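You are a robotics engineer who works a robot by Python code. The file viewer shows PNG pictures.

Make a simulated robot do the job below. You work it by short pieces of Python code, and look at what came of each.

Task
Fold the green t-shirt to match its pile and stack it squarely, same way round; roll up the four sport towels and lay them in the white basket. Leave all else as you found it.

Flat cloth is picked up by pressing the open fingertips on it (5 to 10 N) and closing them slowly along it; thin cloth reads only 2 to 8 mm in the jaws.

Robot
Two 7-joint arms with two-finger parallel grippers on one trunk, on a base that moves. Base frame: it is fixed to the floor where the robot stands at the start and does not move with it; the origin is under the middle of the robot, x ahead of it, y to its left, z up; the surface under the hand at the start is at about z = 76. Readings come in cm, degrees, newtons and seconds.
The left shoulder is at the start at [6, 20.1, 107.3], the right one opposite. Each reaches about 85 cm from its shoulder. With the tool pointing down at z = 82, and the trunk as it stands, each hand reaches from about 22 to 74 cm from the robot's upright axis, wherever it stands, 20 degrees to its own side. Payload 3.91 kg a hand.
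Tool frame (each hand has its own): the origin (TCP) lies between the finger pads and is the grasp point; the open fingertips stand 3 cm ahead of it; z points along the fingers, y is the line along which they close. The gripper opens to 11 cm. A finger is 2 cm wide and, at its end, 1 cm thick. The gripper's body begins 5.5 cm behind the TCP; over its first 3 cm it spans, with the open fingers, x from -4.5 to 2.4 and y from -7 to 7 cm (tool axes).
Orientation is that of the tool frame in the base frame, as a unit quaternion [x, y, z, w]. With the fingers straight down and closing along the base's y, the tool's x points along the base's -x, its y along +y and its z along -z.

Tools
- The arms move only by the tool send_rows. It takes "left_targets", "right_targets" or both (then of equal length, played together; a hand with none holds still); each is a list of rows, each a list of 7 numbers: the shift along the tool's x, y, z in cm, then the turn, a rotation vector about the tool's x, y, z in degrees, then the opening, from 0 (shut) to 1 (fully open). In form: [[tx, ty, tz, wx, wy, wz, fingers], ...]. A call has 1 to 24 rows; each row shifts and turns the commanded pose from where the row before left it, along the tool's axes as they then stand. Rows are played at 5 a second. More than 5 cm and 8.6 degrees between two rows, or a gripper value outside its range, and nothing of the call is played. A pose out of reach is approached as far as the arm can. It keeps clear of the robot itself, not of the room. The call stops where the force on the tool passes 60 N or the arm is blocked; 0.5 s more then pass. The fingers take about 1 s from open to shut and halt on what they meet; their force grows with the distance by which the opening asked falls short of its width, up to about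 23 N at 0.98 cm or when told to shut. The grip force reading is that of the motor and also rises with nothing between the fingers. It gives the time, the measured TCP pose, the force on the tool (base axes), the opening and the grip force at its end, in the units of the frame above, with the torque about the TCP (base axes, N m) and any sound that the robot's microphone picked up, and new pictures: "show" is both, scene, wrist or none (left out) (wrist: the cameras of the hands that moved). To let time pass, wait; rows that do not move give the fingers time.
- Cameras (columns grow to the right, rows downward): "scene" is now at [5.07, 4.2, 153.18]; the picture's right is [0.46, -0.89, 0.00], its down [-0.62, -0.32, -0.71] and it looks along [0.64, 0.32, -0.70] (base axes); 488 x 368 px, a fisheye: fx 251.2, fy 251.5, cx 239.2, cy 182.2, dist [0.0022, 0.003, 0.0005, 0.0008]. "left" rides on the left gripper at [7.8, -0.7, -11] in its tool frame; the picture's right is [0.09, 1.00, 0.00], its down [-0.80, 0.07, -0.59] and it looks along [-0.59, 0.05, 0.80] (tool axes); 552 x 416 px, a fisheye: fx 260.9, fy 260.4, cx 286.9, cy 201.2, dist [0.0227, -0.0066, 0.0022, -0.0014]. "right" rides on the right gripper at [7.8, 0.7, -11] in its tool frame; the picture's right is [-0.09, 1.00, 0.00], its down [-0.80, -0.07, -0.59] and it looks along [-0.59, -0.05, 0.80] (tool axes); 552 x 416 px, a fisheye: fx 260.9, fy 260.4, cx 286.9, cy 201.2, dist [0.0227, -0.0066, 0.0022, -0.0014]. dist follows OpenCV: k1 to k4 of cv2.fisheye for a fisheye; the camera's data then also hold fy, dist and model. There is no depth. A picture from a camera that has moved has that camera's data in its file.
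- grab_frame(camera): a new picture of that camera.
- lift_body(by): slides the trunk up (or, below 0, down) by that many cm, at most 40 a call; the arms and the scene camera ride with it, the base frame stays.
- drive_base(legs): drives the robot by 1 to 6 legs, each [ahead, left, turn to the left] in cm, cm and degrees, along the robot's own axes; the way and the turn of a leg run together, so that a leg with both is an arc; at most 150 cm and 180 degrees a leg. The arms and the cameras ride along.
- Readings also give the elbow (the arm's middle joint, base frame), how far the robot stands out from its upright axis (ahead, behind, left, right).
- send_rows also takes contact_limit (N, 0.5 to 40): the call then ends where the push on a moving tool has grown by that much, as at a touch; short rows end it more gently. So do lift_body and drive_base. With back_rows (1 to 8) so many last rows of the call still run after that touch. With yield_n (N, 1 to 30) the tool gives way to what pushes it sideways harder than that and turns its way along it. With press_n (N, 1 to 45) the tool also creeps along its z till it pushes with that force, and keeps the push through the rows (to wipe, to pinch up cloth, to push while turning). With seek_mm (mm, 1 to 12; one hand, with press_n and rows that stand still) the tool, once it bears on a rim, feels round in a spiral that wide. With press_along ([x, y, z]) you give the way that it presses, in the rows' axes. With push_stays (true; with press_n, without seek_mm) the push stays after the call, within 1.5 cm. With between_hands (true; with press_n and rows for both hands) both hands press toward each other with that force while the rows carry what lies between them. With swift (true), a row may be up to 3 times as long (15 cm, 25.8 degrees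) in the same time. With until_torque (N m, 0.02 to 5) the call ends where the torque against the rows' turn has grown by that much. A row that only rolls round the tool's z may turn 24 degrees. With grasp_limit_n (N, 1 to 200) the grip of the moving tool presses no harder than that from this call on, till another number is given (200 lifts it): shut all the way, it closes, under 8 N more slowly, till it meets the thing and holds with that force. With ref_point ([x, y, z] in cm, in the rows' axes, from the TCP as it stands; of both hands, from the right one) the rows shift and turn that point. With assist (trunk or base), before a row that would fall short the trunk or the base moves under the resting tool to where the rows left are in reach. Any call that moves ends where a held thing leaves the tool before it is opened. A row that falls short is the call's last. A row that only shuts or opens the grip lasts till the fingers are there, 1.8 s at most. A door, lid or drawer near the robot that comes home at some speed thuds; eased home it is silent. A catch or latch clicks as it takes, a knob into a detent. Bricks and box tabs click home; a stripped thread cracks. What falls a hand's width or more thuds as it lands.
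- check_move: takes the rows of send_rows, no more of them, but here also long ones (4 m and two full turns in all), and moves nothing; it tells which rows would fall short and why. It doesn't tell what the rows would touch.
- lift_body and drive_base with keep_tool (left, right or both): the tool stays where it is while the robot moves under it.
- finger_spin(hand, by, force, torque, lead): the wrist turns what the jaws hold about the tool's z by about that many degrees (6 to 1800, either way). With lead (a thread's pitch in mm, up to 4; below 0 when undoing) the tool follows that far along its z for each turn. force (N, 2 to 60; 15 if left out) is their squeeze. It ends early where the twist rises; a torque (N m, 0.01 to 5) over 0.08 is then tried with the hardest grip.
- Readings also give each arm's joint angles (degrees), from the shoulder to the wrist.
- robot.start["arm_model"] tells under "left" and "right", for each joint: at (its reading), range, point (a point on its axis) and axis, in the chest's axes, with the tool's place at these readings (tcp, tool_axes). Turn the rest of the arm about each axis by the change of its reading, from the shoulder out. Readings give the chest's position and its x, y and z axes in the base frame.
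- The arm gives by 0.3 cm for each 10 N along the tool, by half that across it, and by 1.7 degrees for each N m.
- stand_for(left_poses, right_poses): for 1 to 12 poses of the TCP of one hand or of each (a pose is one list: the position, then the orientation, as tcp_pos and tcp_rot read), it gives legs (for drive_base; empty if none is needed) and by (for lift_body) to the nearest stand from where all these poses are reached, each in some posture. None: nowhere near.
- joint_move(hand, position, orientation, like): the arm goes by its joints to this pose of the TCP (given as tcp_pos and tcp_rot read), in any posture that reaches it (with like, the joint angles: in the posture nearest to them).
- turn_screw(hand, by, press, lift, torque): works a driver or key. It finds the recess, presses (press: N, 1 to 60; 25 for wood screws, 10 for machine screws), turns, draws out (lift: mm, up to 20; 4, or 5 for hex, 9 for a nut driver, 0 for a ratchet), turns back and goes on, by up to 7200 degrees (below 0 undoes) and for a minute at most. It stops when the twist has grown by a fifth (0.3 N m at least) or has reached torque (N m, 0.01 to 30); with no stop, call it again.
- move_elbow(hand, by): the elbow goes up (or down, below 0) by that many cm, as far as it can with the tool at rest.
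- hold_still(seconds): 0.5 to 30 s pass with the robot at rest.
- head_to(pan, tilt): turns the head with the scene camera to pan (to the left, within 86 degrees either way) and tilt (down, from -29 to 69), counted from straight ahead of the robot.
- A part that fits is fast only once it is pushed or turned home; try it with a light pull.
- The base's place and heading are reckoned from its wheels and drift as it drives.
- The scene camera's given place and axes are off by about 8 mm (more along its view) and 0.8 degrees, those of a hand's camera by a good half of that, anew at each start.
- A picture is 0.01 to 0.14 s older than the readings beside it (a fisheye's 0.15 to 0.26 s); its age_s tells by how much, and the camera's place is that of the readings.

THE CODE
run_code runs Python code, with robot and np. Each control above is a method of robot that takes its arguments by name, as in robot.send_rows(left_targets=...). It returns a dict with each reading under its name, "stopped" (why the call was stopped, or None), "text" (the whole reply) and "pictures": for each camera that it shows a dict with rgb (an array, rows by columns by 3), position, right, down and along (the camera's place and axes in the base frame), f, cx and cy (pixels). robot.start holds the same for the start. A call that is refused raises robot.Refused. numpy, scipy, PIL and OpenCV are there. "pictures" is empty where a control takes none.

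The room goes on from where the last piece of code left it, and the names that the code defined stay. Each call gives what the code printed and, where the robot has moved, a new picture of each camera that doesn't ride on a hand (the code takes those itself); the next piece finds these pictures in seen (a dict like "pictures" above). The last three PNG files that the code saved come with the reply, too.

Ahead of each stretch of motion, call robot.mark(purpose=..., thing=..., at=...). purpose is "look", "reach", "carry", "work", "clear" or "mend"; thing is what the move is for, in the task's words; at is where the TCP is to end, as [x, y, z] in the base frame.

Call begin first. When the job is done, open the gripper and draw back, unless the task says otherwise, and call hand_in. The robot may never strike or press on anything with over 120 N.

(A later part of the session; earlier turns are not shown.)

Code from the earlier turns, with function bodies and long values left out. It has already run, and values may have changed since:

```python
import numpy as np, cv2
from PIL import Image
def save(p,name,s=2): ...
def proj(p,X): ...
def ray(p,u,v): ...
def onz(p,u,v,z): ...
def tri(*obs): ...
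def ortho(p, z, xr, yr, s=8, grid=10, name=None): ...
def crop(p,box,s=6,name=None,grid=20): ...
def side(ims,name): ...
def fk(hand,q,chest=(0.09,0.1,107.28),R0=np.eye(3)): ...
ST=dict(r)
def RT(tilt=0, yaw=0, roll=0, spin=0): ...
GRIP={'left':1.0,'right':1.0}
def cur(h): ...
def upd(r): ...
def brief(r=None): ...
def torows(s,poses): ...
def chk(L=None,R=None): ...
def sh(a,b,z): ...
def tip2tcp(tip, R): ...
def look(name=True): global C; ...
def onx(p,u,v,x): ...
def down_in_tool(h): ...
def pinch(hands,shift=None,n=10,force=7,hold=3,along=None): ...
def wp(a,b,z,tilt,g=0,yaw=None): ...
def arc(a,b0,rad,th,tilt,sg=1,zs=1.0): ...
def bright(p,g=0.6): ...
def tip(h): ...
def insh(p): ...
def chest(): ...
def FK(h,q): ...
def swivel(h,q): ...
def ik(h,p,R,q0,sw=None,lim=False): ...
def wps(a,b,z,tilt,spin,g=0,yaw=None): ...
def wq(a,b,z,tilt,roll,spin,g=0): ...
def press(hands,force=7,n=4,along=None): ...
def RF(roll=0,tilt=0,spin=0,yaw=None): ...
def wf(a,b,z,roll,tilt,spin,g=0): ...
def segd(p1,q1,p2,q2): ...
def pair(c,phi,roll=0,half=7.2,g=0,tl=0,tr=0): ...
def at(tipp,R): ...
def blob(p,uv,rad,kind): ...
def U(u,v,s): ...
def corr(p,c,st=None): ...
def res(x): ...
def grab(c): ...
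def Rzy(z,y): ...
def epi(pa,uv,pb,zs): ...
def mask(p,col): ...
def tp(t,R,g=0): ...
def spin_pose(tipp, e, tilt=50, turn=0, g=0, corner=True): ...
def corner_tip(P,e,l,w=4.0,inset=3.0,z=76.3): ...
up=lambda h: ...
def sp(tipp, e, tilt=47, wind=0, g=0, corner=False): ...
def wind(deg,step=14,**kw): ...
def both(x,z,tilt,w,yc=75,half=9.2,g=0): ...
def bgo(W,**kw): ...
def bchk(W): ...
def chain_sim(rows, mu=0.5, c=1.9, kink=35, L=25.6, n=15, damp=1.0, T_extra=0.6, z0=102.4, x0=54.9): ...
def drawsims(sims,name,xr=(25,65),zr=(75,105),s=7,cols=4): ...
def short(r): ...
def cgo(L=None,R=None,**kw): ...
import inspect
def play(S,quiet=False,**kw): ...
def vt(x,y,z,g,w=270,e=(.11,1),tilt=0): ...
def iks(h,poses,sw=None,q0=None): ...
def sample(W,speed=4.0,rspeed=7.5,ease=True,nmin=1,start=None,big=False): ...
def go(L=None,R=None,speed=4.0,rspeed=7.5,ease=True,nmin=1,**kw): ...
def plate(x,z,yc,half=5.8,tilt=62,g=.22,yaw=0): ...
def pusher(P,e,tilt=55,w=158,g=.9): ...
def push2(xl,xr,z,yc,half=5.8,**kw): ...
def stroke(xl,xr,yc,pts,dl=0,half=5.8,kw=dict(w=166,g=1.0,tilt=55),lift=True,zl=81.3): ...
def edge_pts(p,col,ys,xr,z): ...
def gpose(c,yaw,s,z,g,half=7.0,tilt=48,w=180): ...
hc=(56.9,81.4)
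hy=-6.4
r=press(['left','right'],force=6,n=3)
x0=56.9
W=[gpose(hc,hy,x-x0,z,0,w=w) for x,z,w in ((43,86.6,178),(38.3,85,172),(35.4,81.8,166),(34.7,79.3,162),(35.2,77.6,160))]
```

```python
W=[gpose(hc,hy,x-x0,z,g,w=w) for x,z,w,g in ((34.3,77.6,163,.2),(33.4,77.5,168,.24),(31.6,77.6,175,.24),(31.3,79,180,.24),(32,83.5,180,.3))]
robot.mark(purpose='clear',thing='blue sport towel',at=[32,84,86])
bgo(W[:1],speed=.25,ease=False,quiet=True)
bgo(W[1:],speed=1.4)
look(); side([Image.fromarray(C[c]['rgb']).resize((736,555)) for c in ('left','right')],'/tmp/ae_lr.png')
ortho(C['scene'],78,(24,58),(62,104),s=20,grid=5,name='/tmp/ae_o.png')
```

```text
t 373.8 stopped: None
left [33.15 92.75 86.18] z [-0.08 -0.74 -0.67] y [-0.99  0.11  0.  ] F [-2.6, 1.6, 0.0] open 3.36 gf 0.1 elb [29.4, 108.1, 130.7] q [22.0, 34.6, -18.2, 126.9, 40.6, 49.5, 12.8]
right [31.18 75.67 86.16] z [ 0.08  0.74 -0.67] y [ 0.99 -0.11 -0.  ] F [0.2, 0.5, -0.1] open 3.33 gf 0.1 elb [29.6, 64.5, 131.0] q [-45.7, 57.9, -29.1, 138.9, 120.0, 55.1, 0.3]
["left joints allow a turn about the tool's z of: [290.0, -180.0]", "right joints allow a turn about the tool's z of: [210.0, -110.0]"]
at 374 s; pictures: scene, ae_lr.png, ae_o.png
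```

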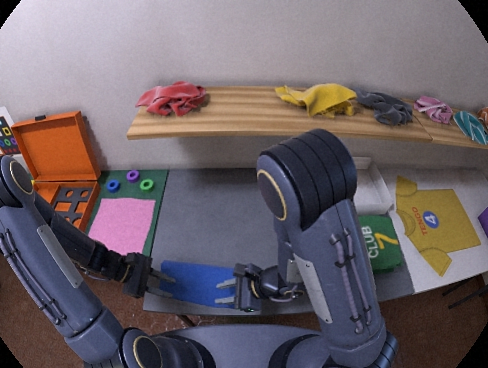

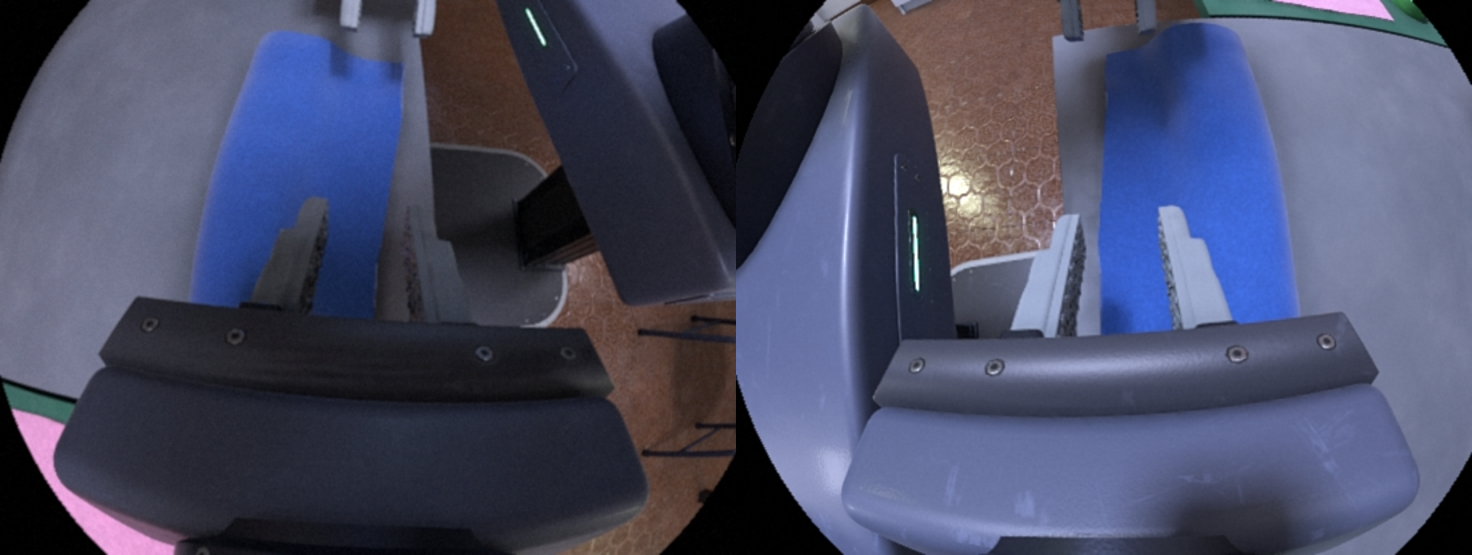

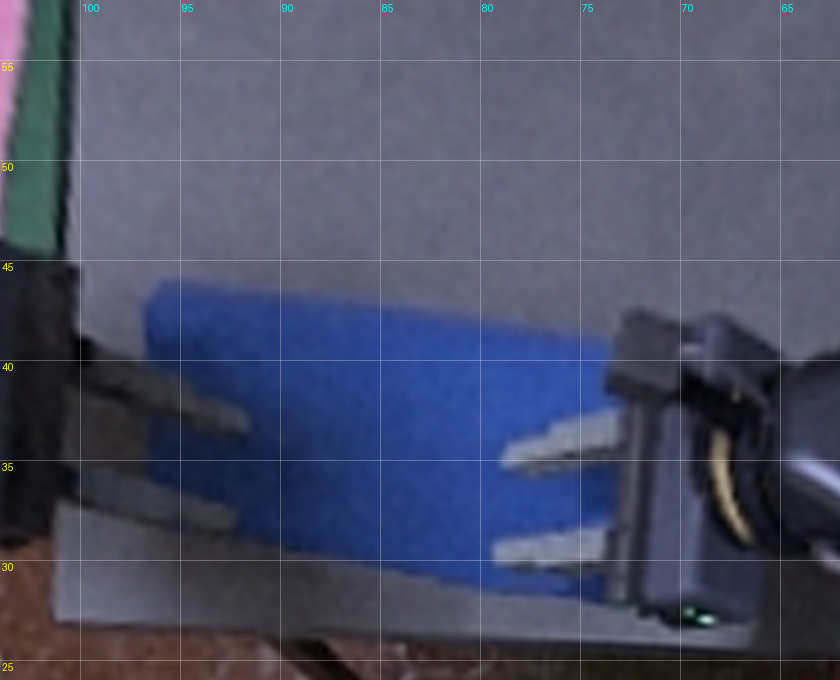

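```python
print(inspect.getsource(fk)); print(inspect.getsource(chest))
for h in ('left','right'):
    t,T,pts,ax=FK(h,np.array(ST[h+'_joint angles']))
    print(h,'tcp',t.round(1)); print(np.array(pts).round(1)); print([round(float(np.linalg.norm(np.array(p)-t)),1) for p in pts])
print(ST['text'])
p=C['scene']
save(p,'/tmp/af_s.png',2)
```

```text
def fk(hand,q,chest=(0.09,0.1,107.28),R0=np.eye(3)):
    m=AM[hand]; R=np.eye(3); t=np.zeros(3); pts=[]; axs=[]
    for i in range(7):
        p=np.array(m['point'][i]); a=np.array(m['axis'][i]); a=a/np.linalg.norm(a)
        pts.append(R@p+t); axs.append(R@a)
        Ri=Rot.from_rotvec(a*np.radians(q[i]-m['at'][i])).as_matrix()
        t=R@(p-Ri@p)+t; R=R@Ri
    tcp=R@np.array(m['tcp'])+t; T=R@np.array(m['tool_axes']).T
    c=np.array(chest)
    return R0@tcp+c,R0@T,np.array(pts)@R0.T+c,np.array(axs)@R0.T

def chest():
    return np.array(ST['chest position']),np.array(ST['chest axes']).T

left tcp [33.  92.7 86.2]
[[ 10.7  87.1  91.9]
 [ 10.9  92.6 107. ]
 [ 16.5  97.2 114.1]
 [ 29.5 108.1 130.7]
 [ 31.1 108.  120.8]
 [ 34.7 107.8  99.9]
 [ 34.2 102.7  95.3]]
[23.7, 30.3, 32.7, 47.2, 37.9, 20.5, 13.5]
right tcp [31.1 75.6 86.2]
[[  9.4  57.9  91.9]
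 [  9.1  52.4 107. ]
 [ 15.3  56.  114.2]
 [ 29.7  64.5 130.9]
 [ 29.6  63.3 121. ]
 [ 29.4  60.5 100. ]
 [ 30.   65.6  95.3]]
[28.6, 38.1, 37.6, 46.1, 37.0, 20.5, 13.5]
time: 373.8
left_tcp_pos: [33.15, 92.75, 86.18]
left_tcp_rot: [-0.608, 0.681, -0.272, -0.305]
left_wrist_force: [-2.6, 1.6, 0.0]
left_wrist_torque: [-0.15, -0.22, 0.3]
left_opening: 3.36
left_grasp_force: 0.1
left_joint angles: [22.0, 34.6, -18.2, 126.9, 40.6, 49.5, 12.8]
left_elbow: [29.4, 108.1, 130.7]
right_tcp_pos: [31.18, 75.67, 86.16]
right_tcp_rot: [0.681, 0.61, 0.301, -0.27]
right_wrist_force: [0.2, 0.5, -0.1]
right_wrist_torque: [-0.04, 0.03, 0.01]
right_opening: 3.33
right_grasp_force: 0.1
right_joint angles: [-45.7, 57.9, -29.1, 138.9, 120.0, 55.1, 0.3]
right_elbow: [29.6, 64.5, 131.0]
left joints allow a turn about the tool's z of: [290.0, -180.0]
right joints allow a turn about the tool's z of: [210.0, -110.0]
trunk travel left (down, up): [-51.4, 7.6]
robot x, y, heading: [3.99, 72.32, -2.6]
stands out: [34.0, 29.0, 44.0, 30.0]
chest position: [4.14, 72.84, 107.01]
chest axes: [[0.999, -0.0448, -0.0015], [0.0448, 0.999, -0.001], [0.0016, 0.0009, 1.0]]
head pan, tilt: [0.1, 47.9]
at 374 s; pictures: af_s.png
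```

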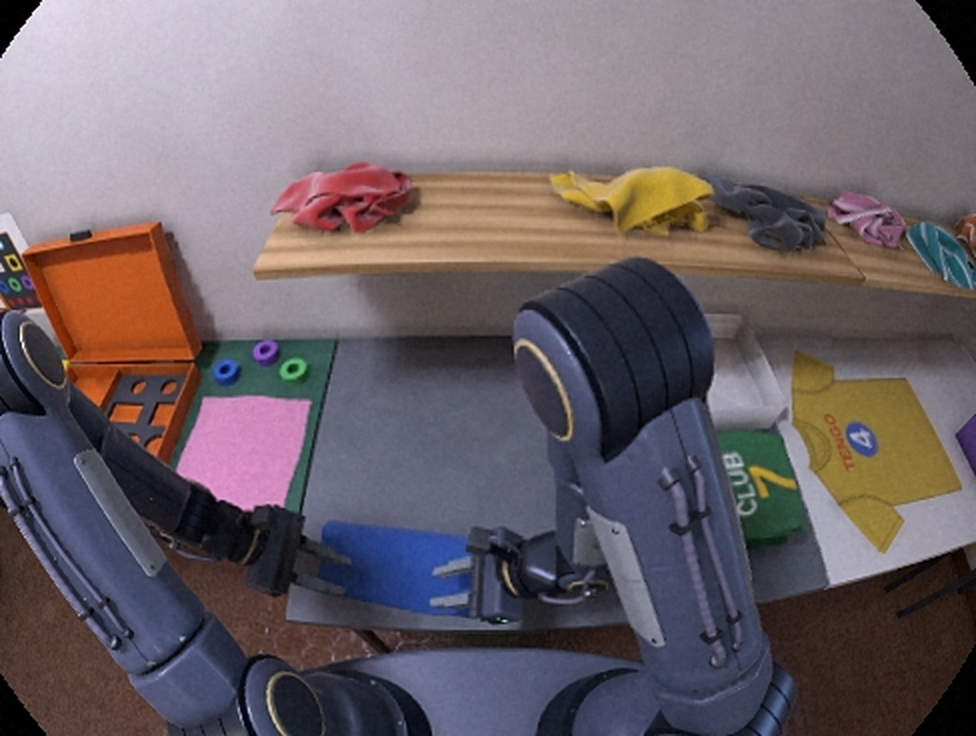

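```python
ims=[ortho(C[c],78,(24,50),(66,104),s=13,grid=5) for c in ('left','right','scene')]
side(ims,'/tmp/ag_o.png')
def gp(c,yaw,z,tilt,g,half=6.2,roll=6):
    a=np.radians(yaw); u=np.array([-np.sin(a),np.cos(a)]); c=np.array(c,float)
    Rl=RT(tilt,yaw,-roll,-90); Rr=RT(tilt,yaw,roll,90)
    return (at((*(c+half*u),z),Rl),Rl,g),(at((*(c-half*u),z),Rr),Rr,g)
rc=(38.2,84.3); ry=-8
a=gp(rc,ry,77,0,1.0); print(a[0][1].as_matrix().T.round(2),a[1][1].as_matrix().T.round(2))
def mid(x,z,tilt,w,g,half): return gpose((x,84.3),ry,0,z,g,half=half,tilt=tilt,w=w)
W=[mid(36.5,85,36,120,.5,7.5),mid(38.2,85,18,50,.9,7),gp(rc,ry,83,0,1.0),gp(rc,ry,77,0,1.0)]
bchk(W)
for i,h in enumerate(('left','right')):
    Q=iks(h,[w[i] for w in W],sw=15); print(h); print(Q[::3].round(0))
```

```text
[[ 0.14  0.98 -0.1 ]
 [ 0.99 -0.14 -0.  ]
 [-0.01 -0.1  -0.99]] [[-0.14 -0.98 -0.1 ]
 [-0.99  0.14  0.  ]
 [ 0.01  0.1  -0.99]]
every row is in reach
left
[[ 34.  33.  -3. 126.  30.  45.  18.]
 [ 29.  31.  -4. 124.  27.  45.   5.]
 [ 25.  30.  -5. 124.  25.  43.  -9.]
 [ 21.  28.  -6. 124.  23.  41. -24.]
 [ 16.  28.  -7. 122.  17.  40. -34.]
 [ 10.  28.  -9. 122.  12.  37. -44.]
 [  5.  28. -10. 123.   7.  33. -55.]
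 [  1.  27. -10. 125.   0.  30. -65.]
 [ -3.  28. -10. 126.  -9.  28. -71.]
 [ -5.  31. -10. 128. -21.  23. -76.]]
right
[[-23.  51.  -6. 138. 123.  34. -18.]
 [-25.  47.  -5. 135. 117.  27. -27.]
 [-27.  45.  -5. 133. 112.  21. -38.]
 [-29.  44.  -4. 131. 105.  16. -48.]
 [-30.  44.  -4. 127.  69.  13. -28.]
 [-32.  44.  -3. 122.  33.  13.  -9.]
 [-35.  45.  -3. 120.   6.  15.   1.]
 [-37.  46.  -2. 117.  -8.  19.  -1.]
 [-39.  48.  -1. 114. -15.  24. -11.]
 [-40.  51.  -0. 112. -23.  27. -20.]]
at 374 s; pictures: scene, ag_o.png
```

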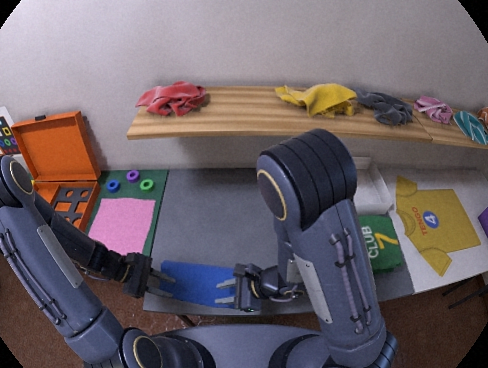

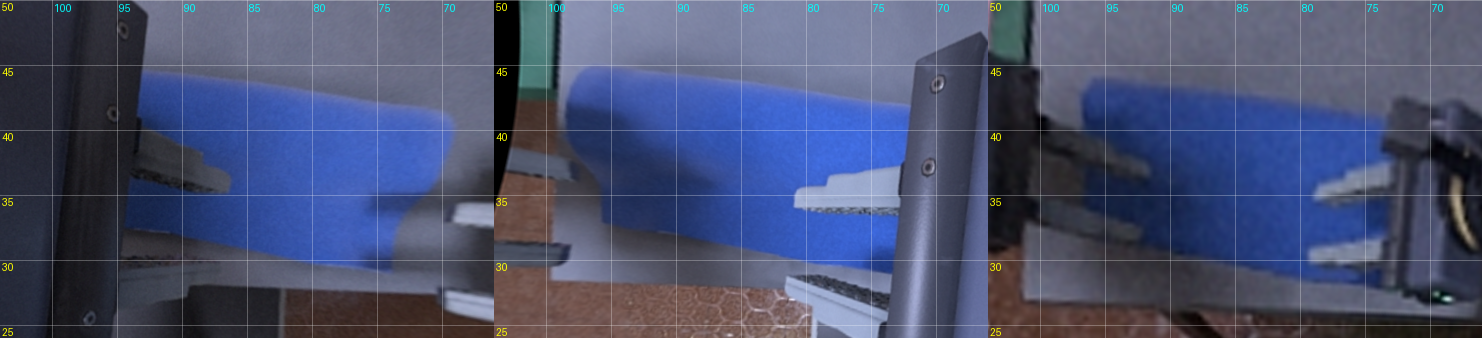

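```python
rc=(39.3,84.3); ry=-8
W=[mid(36.5,85,36,120,.5,7.5),mid(38.8,85,18,50,.9,7),gp(rc,ry,82.5,0,1.0),gp(rc,ry,76.9,0,1.0)]
robot.mark(purpose='reach',thing='blue sport towel roll',at=[39.3,84.3,80])
bgo(W,speed=3,rspeed=11)
look(); side([Image.fromarray(C[c]['rgb']).resize((736,555)) for c in ('left','right')],'/tmp/ah_lr.png')
```

```text
t 378.3 stopped: None
left [40.16 90.85 79.86] z [-0.02 -0.1  -0.99] y [ 0.99 -0.13 -0.  ] F [0.0, 0.1, -0.3] open 10.85 gf 0.1 elb [34.4, 99.4, 130.3] q [-1.3, 43.4, -9.9, 124.8, -34.0, 13.5, -67.5]
right [38.34 77.82 79.88] z [ 0.02  0.1  -0.99] y [-0.99  0.14 -0.  ] F [-0.1, 0.4, 0.3] open 11.01 gf 0.1 elb [22.3, 75.8, 127.4] q [-67.6, 71.2, -37.0, 109.4, 60.1, 29.5, -93.4]
["left joints allow a turn about the tool's z of: [140.0, -270.0]", "right joints allow a turn about the tool's z of: [270.0, -180.0]"]
at 378 s; pictures: scene, ah_lr.png
```

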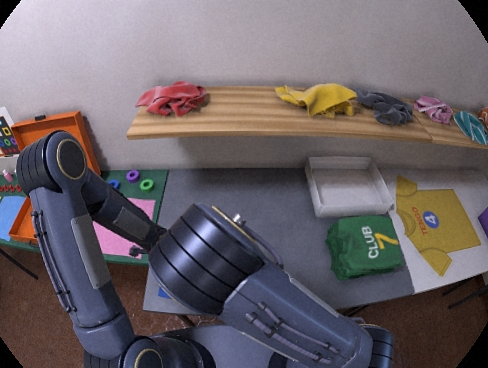

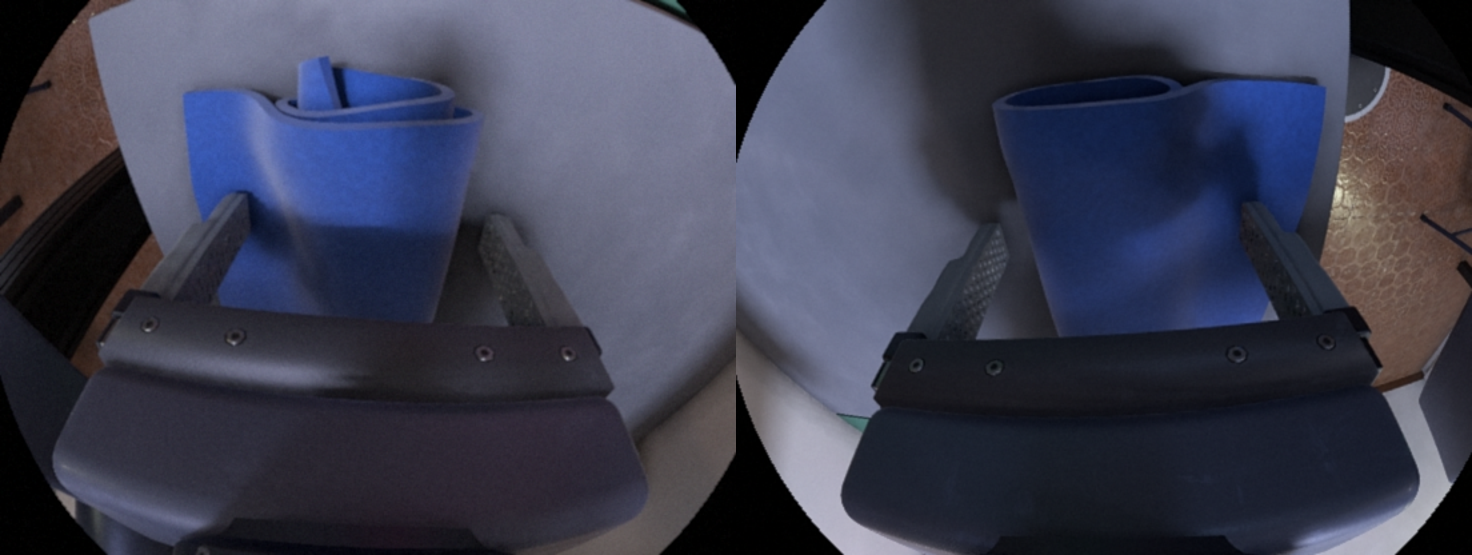

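```python
bgo([gp(rc,ry,76.9,0,.27)],nmin=8,ease=False)
a=look()
robot.mark(purpose='carry',thing='blue sport towel roll',at=[42,82,95])
bgo([gp(rc,ry,82,0,.27),gp((42,82.5),-2.6,91,8,.27)],speed=2.5)
look(); side([Image.fromarray(a[c]['rgb']).resize((736,555)) for c in ('left','right')],'/tmp/ai_lr0.png')
side([Image.fromarray(C[c]['rgb']).resize((736,555)) for c in ('left','right')],'/tmp/ai_lr.png')
```

```text
t 380.0 stopped: None
left [40.29 90.68 79.91] z [-0.01 -0.11 -0.99] y [ 0.99 -0.14  0.01] F [0.1, -0.5, 0.8] open 3.04 gf 2.1 elb [34.4, 99.5, 130.3] q [-1.2, 43.3, -9.7, 124.9, -34.2, 13.0, -67.7]
right [38.49 77.82 79.92] z [ 0.02  0.11 -0.99] y [-0.99  0.14 -0.  ] F [-0.1, 1.7, 2.6] open 3.04 gf 1.5 elb [22.5, 75.7, 127.5] q [-67.2, 71.0, -36.9, 109.3, 60.0, 29.5, -93.5]
["left joints allow a turn about the tool's z of: [140.0, -270.0]", "right joints allow a turn about the tool's z of: [270.0, -180.0]"]
t 381.9 stopped: None
left [41.9  89.01 93.98] z [ 0.13 -0.11 -0.99] y [ 0.99 -0.05  0.14] F [0.5, 0.4, -0.3] open 2.98 gf 0.8 elb [21.6, 102.0, 137.7] q [-6.8, 17.8, -1.7, 126.9, -27.6, 31.7, -63.7]
right [41.29 76.01 93.95] z [ 0.14  0.1  -0.98] y [-0.99  0.04 -0.14] F [0.2, 0.7, 0.3] open 2.98 gf 0.1 elb [14.5, 71.6, 134.3] q [-80.7, 55.9, -55.2, 110.9, 43.9, 41.4, -88.0]
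["left joints allow a turn about the tool's z of: [120.0, -300.0]", "right joints allow a turn about the tool's z of: [280.0, -170.0]"]
at 383 s; pictures: scene, ai_lr0.png, ai_lr.png
```

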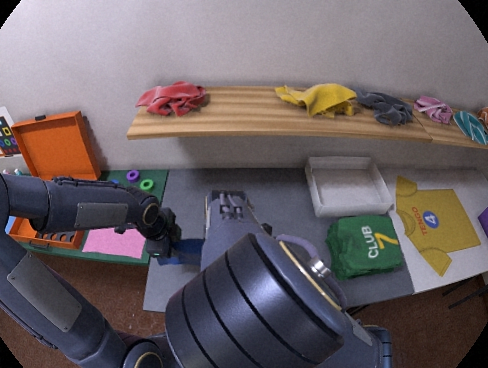

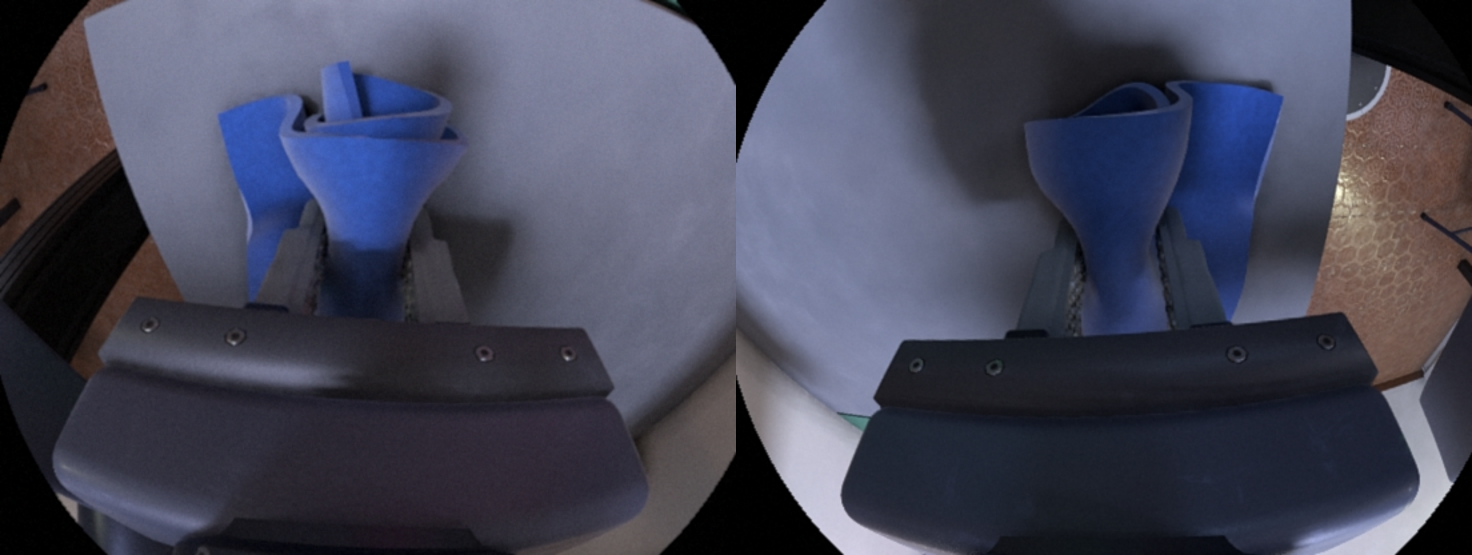

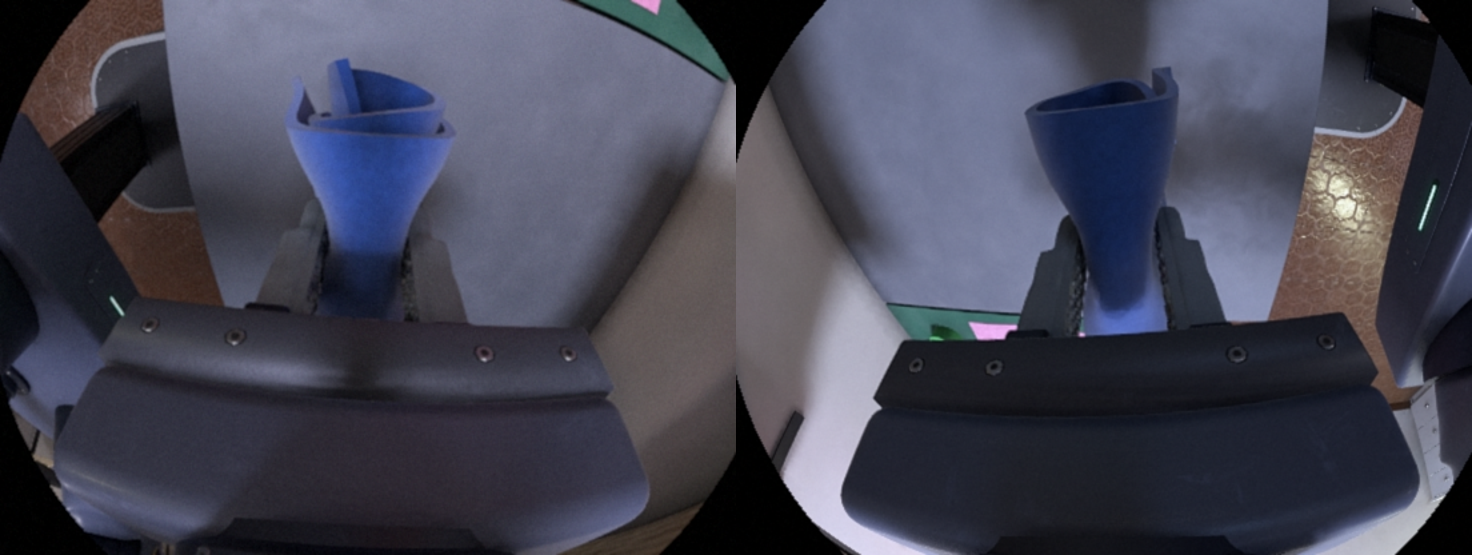

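```python
p=dict(C['scene']); p['rgb']=np.clip(255*(p['rgb']/255.)**0.6,0,255).astype(np.uint8)
q=dict(robot.start['pictures']['scene']); q['rgb']=np.clip(255*(q['rgb']/255.)**0.6,0,255).astype(np.uint8)
save(q,'/tmp/aj_start.png',2)
l=dict(C['left']); l['rgb']=np.clip(255*(l['rgb']/255.)**0.6,0,255).astype(np.uint8)
r_=dict(C['right']); r_['rgb']=np.clip(255*(r_['rgb']/255.)**0.6,0,255).astype(np.uint8)
side([ortho(l,22,(-20,50),(20,125),s=7,grid=10),ortho(r_,22,(-20,50),(20,125),s=7,grid=10)],'/tmp/aj_b.png')
print([l for l in robot.start['text'].split('\n') if 'stands' in l])
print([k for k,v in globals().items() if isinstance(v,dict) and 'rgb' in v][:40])
```

```text
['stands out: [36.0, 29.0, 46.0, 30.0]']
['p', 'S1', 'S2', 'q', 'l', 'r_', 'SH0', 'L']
at 383 s; pictures: aj_start.png, aj_b.png
```

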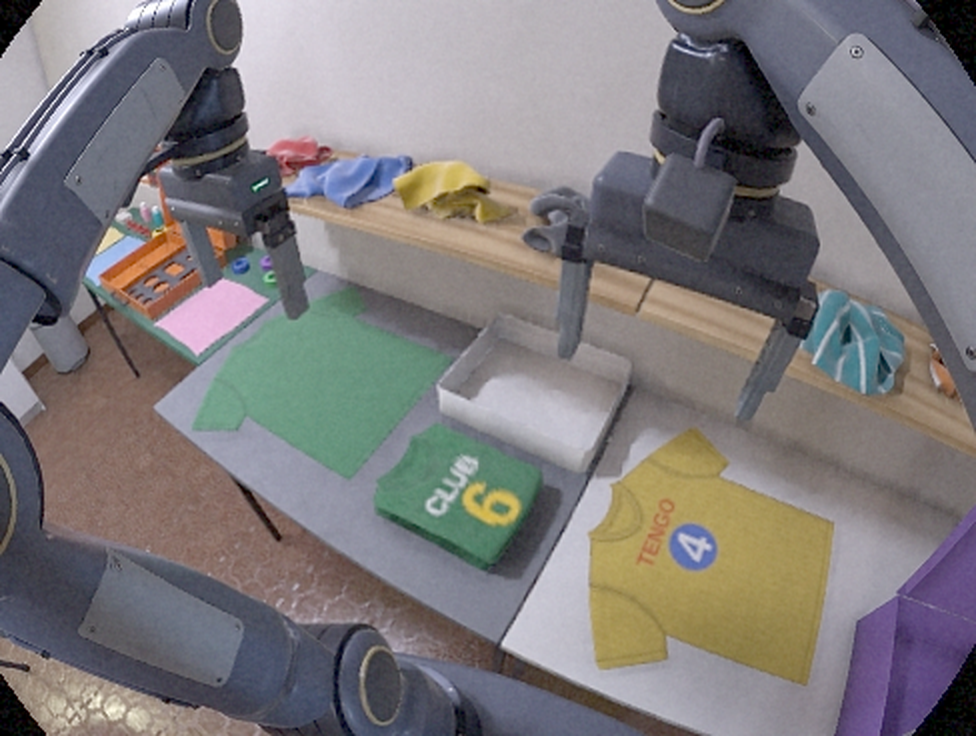

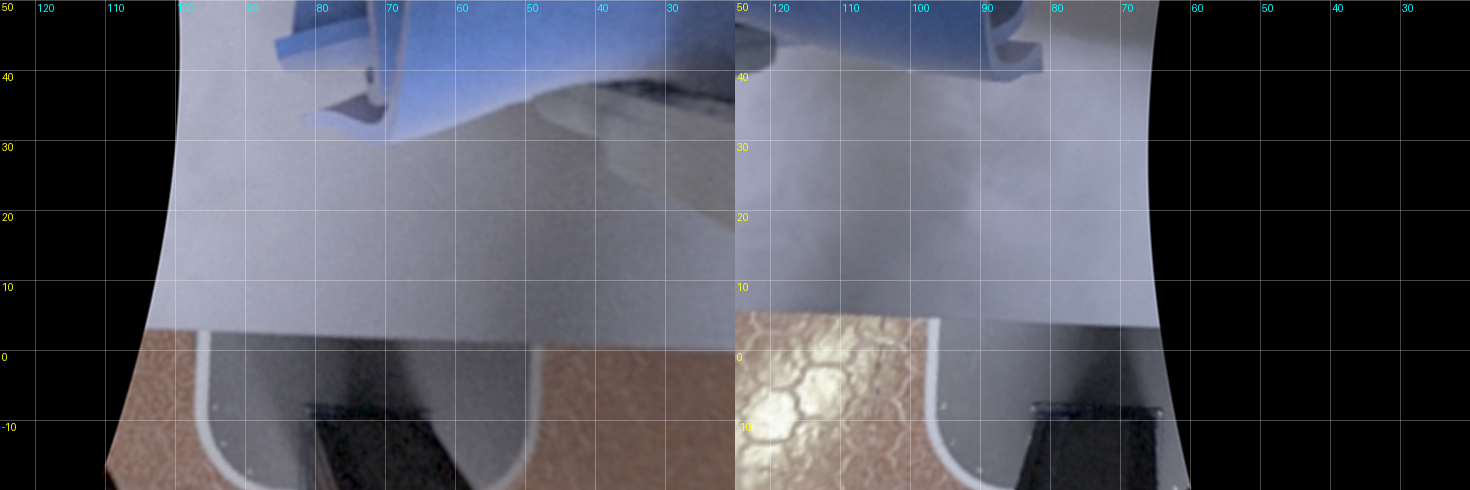

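```python
q=robot.start['pictures']['scene']
print('leg foot',onz(q,278/2,538/2,0))
p=C['scene']
crop(p,(290,140,410,235),10,'/tmp/ak_b.png',grid=10)
crop(q,(205,145,330,245),10,'/tmp/ak_b0.png',grid=10)
```

```text
leg foot [36.11 97.89  0.  ]
at 383 s; pictures: ak_b.png, ak_b0.png
```

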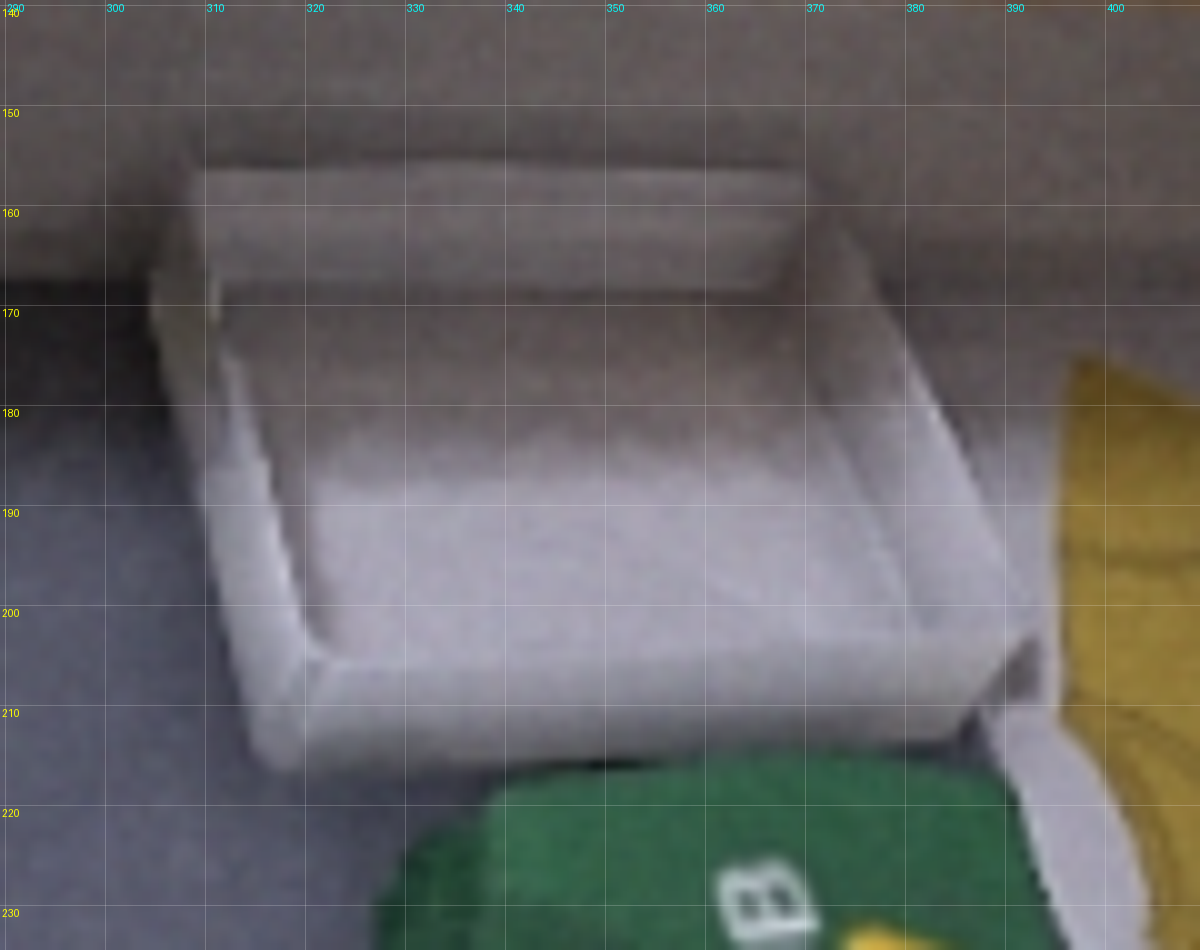

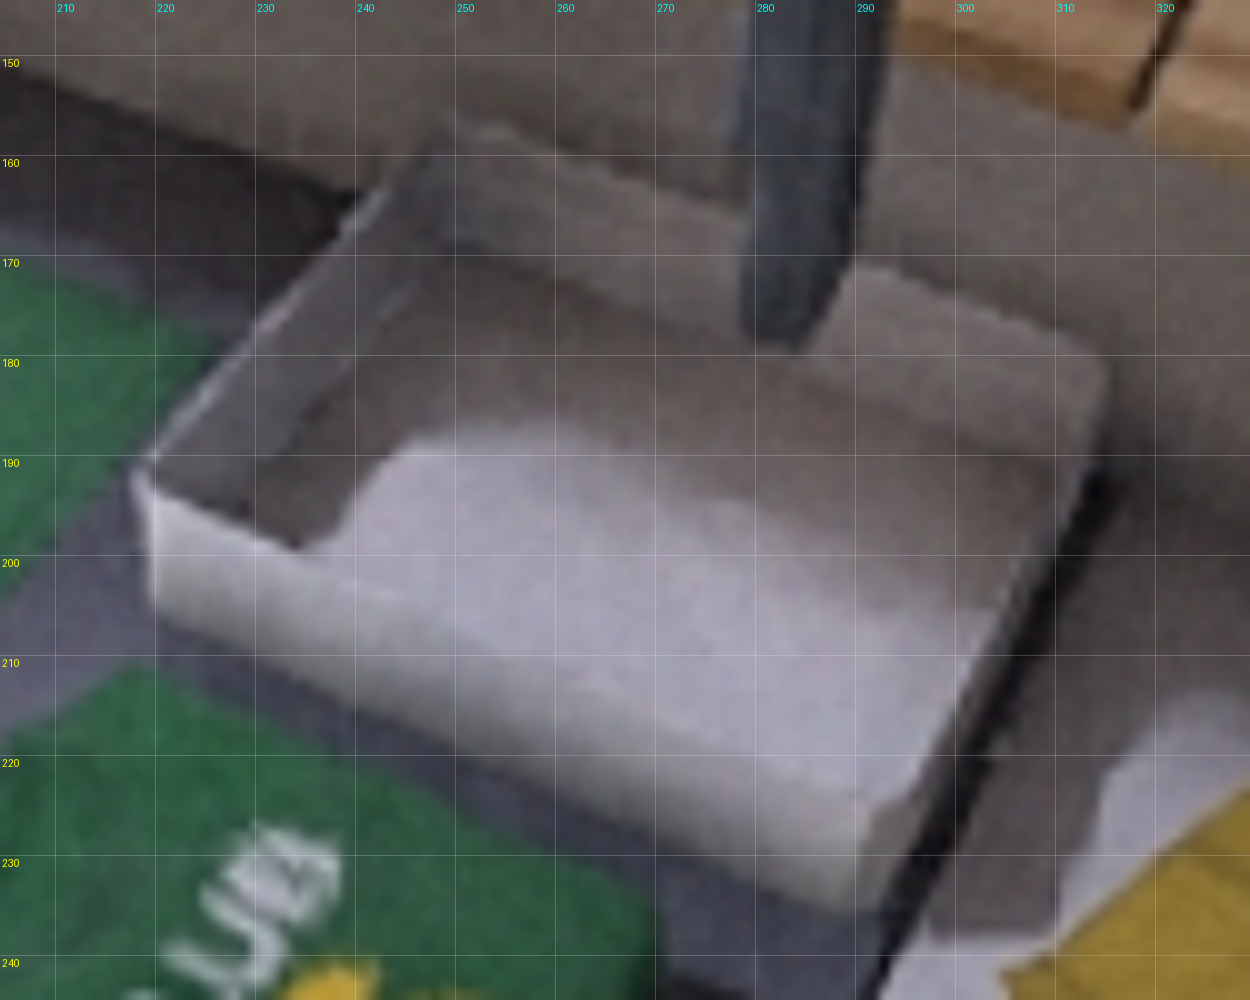

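```python
p=C['scene']
for nm,(u,v) in {'NL':(321,205.5),'NR':(392.5,203),'FL':(309,156.5),'FR':(370,157)}.items(): print(nm,onz(p,u,v,83.5))
robot.mark(purpose='carry',thing='blue sport towel roll',at=[63,26,81])
bgo([gp((48,73,),-2.6,91,18,.27),gp((52,62),-2.6,91,28,.27)],speed=4)
def drive_to(x,y,hd=None,**kw):
    bx,by,bh=ST['robot x, y, heading']; a=np.radians(bh); d=np.array([x-bx,y-by])
    leg=[float(d@[np.cos(a),np.sin(a)]),float(d@[-np.sin(a),np.cos(a)]),0. if hd is None else float(hd-bh)]
    r=upd(robot.drive_base(legs=[leg],**kw)); print('base',r['robot x, y, heading'],r['stopped'],r['time']); return r
print([k for k in ST.keys()])
```

```text
NL [59.09 42.3  83.5 ]
NR [57.68 12.07 83.5 ]
FL [84.02 40.72 83.5 ]
FR [83.27 11.49 83.5 ]
t 385.3 stopped: None
left [50.96 68.63 93.57] z [ 0.46 -0.12 -0.88] y [ 0.88 -0.04  0.47] F [0.5, 0.8, 0.0] open 2.94 gf 0.6 elb [26.0, 83.6, 135.9] q [-48.7, 44.2, -20.1, 109.7, -47.6, 17.1, -15.8]
right [50.34 55.54 93.71] z [ 0.47  0.08 -0.88] y [-0.88  0.04 -0.47] F [0.2, 1.6, 0.9] open 2.98 gf 0.9 elb [23.1, 53.7, 137.7] q [-41.6, 33.6, -41.1, 121.6, 42.4, 6.8, -127.0]
["left joints allow a turn about the tool's z of: [170.0, -290.0]", "right joints allow a turn about the tool's z of: [330.0, -150.0]"]
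['stopped', 'text', 'time', 'left_tcp_pos', 'left_tcp_rot', 'left_wrist_force', 'left_wrist_torque', 'left_opening', 'left_grasp_force', 'left_joint angles', 'left_elbow', 'right_tcp_pos', 'right_tcp_rot', 'right_wrist_force', 'right_wrist_torque', 'right_opening', 'right_grasp_force', 'right_joint angles', 'right_elbow', 'trunk travel left (down, up)', 'robot x, y, heading', 'stands out', 'chest position', 'chest axes', 'head pan, tilt', 'pictures', "left joints allow a turn about the tool's z of", "right joints allow a turn about the tool's z of", 'left_mean force', 'right_mean force', 'left hand out of reach, approached as far as the arm can', 'right_still pressing with', 'right hand out of reach, approached as far as the arm can']
at 386 s; pictures: scene
```

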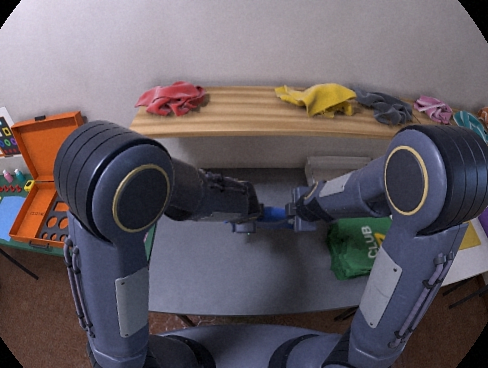

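```python
drive_to(-2.5,39); brief()
look(); save(C['scene'],'/tmp/al_s.png',2)
side([Image.fromarray(C[c]['rgb']).resize((736,555)) for c in ('left','right')],'/tmp/al_lr.png')
side([ortho(C[c],83.5,(50,92),(2,50),s=10,grid=5) for c in ('left','right','scene')],'/tmp/al_o.png')
```

```text
base [-2.29, 40.06, -2.3] None 398.3
t 398.3 stopped: None
left [44.45 35.84 93.56] z [ 0.46 -0.12 -0.88] y [ 0.88 -0.04  0.47] F [0.8, 0.6, 0.2] open 2.94 gf 0.5 elb [19.5, 50.8, 135.9] q [-48.7, 44.2, -20.1, 109.7, -47.6, 17.1, -15.9]
right [43.79 22.79 93.67] z [ 0.47  0.08 -0.88] y [-0.88  0.04 -0.47] F [0.4, 1.5, 1.1] open 2.98 gf 0.1 elb [16.6, 20.9, 137.7] q [-41.5, 33.6, -40.9, 121.7, 42.4, 6.7, -127.0]
at 399 s; pictures: scene, al_s.png, al_lr.png, al_o.png
```

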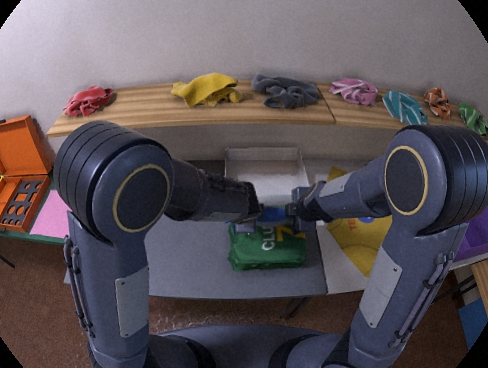

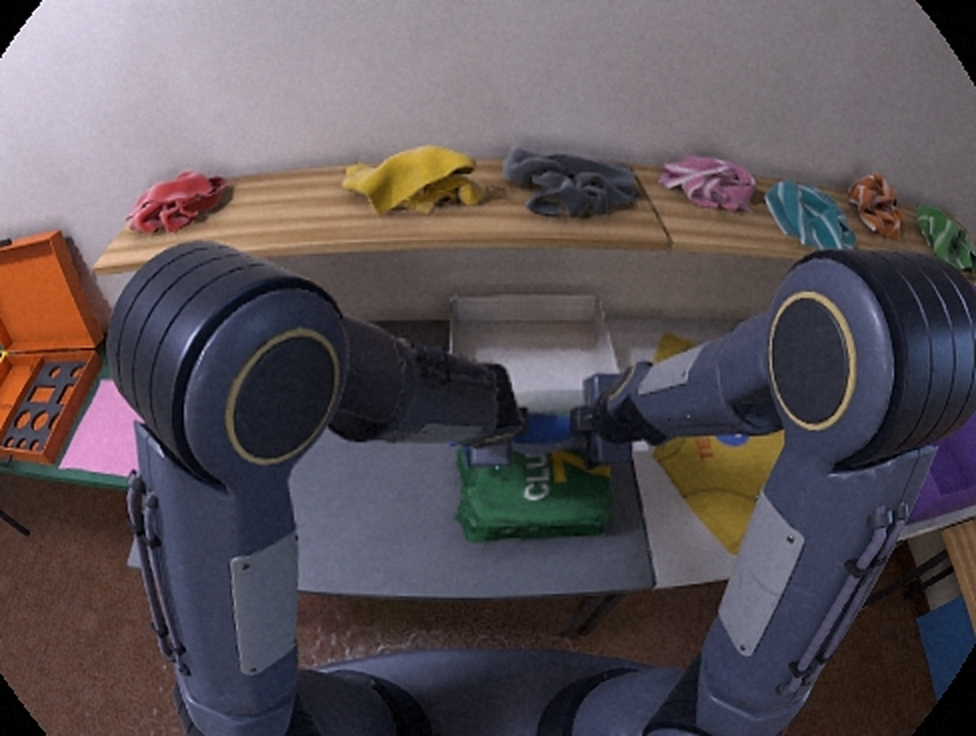

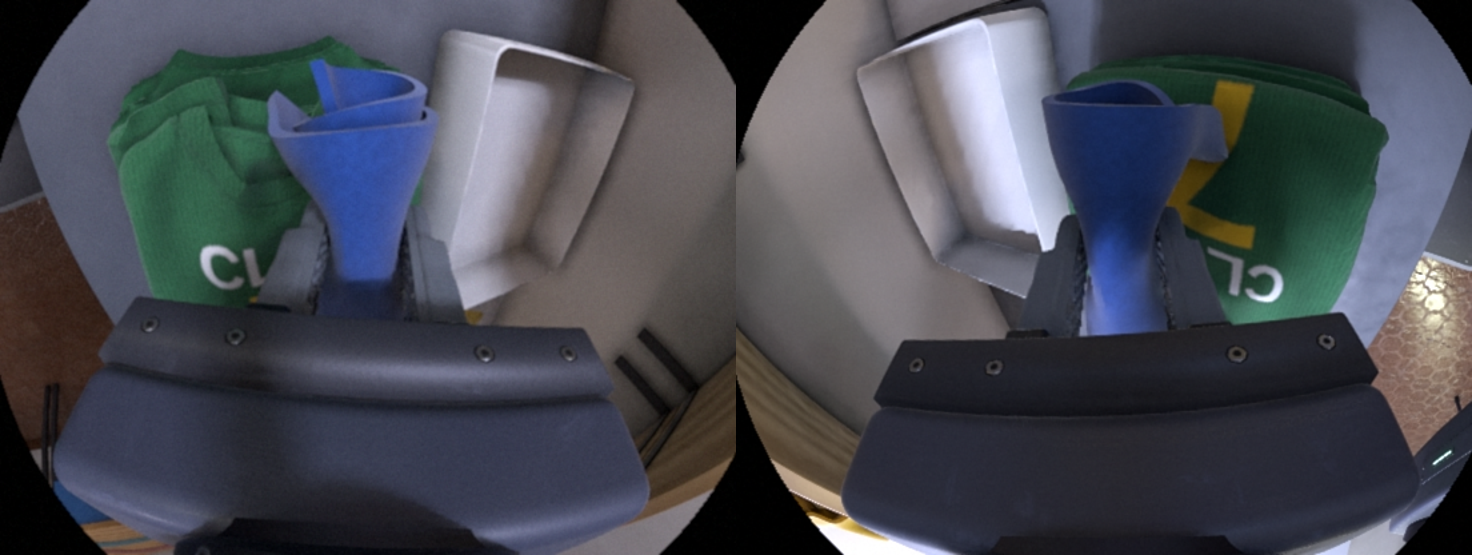

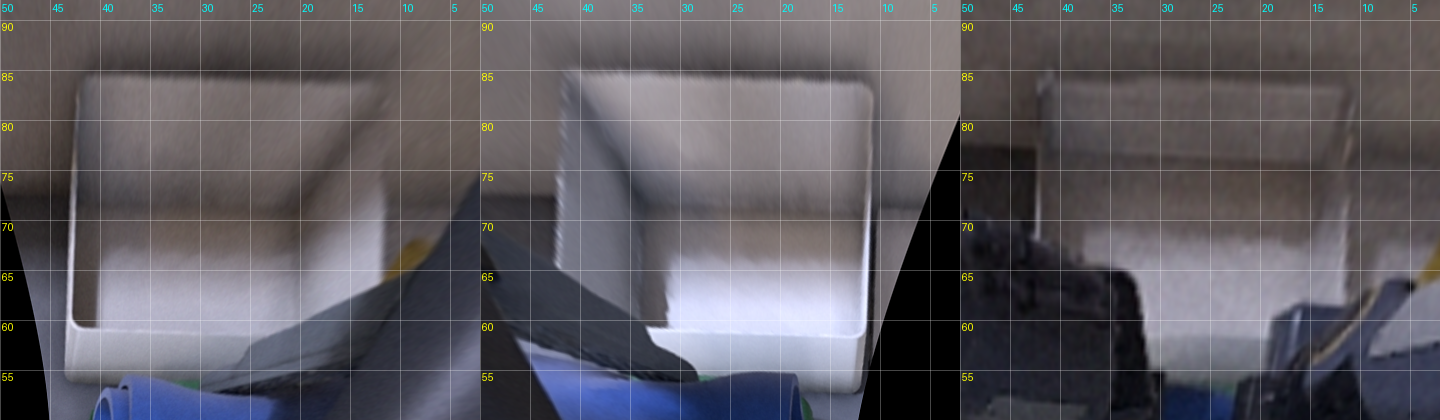

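```python
print('core',onz(a['left'],345*.75,62*.75,77.5),'left top',onz(a['left'],370*.75,140*.75,80.5),'right bottom',onz(a['right'],(1130-736)*.75,83*.75,76.3),'right top',onz(a['right'],(1100-736)*.75,115*.75,80.5))
def boxpts(p,R,g):
    w=g*11/2; P=[]
    for x in (-4.5,2.4):
        for y in np.linspace(-7,7,8):
            for z in (-5.5,-8.5): P.append((x,y,z))
    for x in (6,10.3):
        for y in (-2.7,2.7):
            for z in (-9,-13): P.append((x,y,z))
    return p+R.apply(np.array(P))
def shelf_clear(pts,rads):
    # distance of arm points to the shelf slab (x>=edge, 111.5<=z<=114.2)
    pts=np.array(pts); e=58.3+.045*pts[:,1]; dx=np.maximum(e-pts[:,0],0); dz=np.maximum(np.maximum(111.5-pts[:,2],pts[:,2]-114.2),0)
    return (np.hypot(dx,dz)-rads).min()
def arm_clear(h,q):
    t,T,P,_=FK(h,q); S,E,Wr=P[1],P[3],P[5]
    s=np.linspace(0,1,14)[:,None]
    pts=np.r_[S+(E-S)*s,E+(Wr-E)*s,Wr+(t-Wr)*s[:8]]; rads=np.r_[np.full(14,5.8),np.linspace(5.8,4.2,14),np.full(8,4.2)]
    return shelf_clear(pts,rads)
def low_clear(p,R,g):
    B=boxpts(p,R,g); x,y,z=B.T
    pile=(x>32)&(x<54)&(y>16)&(y<41); c1=(z[pile]-85.3).min() if pile.any() else 99
    xn=58.2+.025*y; rim=((abs(x-xn)<1.3)|(abs(x-xn-25.3)<1.3)|(abs(y-11.3)<1.3)|(abs(y-42.5)<1.3))&(x>57)&(x<86)&(y>10)&(y<44); c2=(z[rim]-83.6).min() if rim.any() else 99
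    return round(c1,1),round(c2,1),round(x.max(),1)
def path_report(W,sws=(0,15,-15)):
    for i,h in enumerate(('left','right')):
        poses=[w[i] for w in W]; S=sample({h:poses},speed=2.5,rspeed=5,ease=False)[h]
        out=[]
        for sw in sws:
            q=np.array(ST[h+'_joint angles'],float); cs=[]; er=0
            for p,R,g in S:
                q,err=ik(h,p,R,q,sw); cs.append(arm_clear(h,q)); er=max(er,err)
            out.append((sw,round(min(cs),1),int(np.argmin(cs)),round(er,2)))
        lc=np.array([low_clear(*s) for s in S]); print(h,len(S),'shelf',out,'pile',lc[:,0].min(),'rim',lc[:,1].min(),'xmax',lc[:,2].max())
by,yc=-1.8,25.9
W=[gp((57,yc+.8),by,90.3,30,.27),gp((65,yc),by,88,34,.27),gp((69,yc),by,83.5,32,.27),gp((68.5,yc),by,80.3,27,.27),gp((65.5,yc),by,78.4,17,.27),gp((62.6,yc),by,77.7,9,.27)]
path_report(W); bchk(W)
```

```text
core [39.73 97.74 77.5 ] left top [40.57 95.85 80.5 ] right bottom [36.56 71.62 76.3 ] right top [37.53 71.39 80.5 ]
left 16 shelf [(0, np.float64(3.4), 9, np.float64(0.0)), (15, np.float64(3.4), 9, np.float64(0.0)), (-15, np.float64(3.4), 9, np.float64(0.0))] pile 3.1 rim 0.6 xmax 71.3
right 16 shelf [(0, np.float64(3.2), 9, np.float64(0.0)), (15, np.float64(3.2), 9, np.float64(0.0)), (-15, np.float64(3.2), 9, np.float64(0.0))] pile 2.4 rim 0.6 xmax 70.7
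every row is in reach
at 399 s; pictures: scene
```

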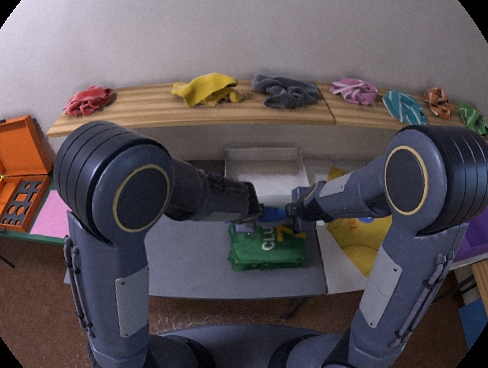

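```python
yc=26.6
W=[gp((57,yc+.5),by,90.3,30,.27),gp((65,yc),by,88.2,34,.27),gp((69.5,yc),by,83.8,31,.27),gp((69.2,yc),by,80.8,24,.27),gp((66.5,yc),by,78.9,14,.27),gp((63.9,yc),by,77.7,6,.27)]
path_report(W,(0,))
bgo(W,speed=2.4,rspeed=5)
look(); save(C['scene'],'/tmp/am_s.png',2)
side([Image.fromarray(C[c]['rgb']).resize((736,555)) for c in ('left','right')],'/tmp/am_lr.png')
```

```text
left 16 shelf [(0, np.float64(2.9), 9, np.float64(0.0))] pile 6.6 rim 1.6 xmax 72.6
right 16 shelf [(0, np.float64(2.5), 9, np.float64(0.0))] pile 6.0 rim 1.6 xmax 72.0
t 402.7 stopped: None
left [63.84 33.   80.84] z [ 0.11 -0.11 -0.99] y [ 0.99 -0.03  0.11] F [1.4, 0.2, 3.5] open 3.01 gf 1.3 elb [36.6, 51.0, 112.0] q [-14.7, 86.3, 10.9, 33.2, -30.0, 61.2, -60.8]
right [63.46 20.05 80.81] z [ 0.11  0.1  -0.99] y [-0.99  0.03 -0.11] F [1.2, 0.7, 3.5] open 3.01 gf 0.6 elb [34.6, 24.1, 116.9] q [-15.9, 77.8, -43.9, 51.1, 35.0, 55.2, -106.2]
["left joints allow a turn about the tool's z of: [110.0, -240.0]", "right joints allow a turn about the tool's z of: [290.0, -90.0]"]
at 403 s; pictures: scene, am_s.png, am_lr.png
```

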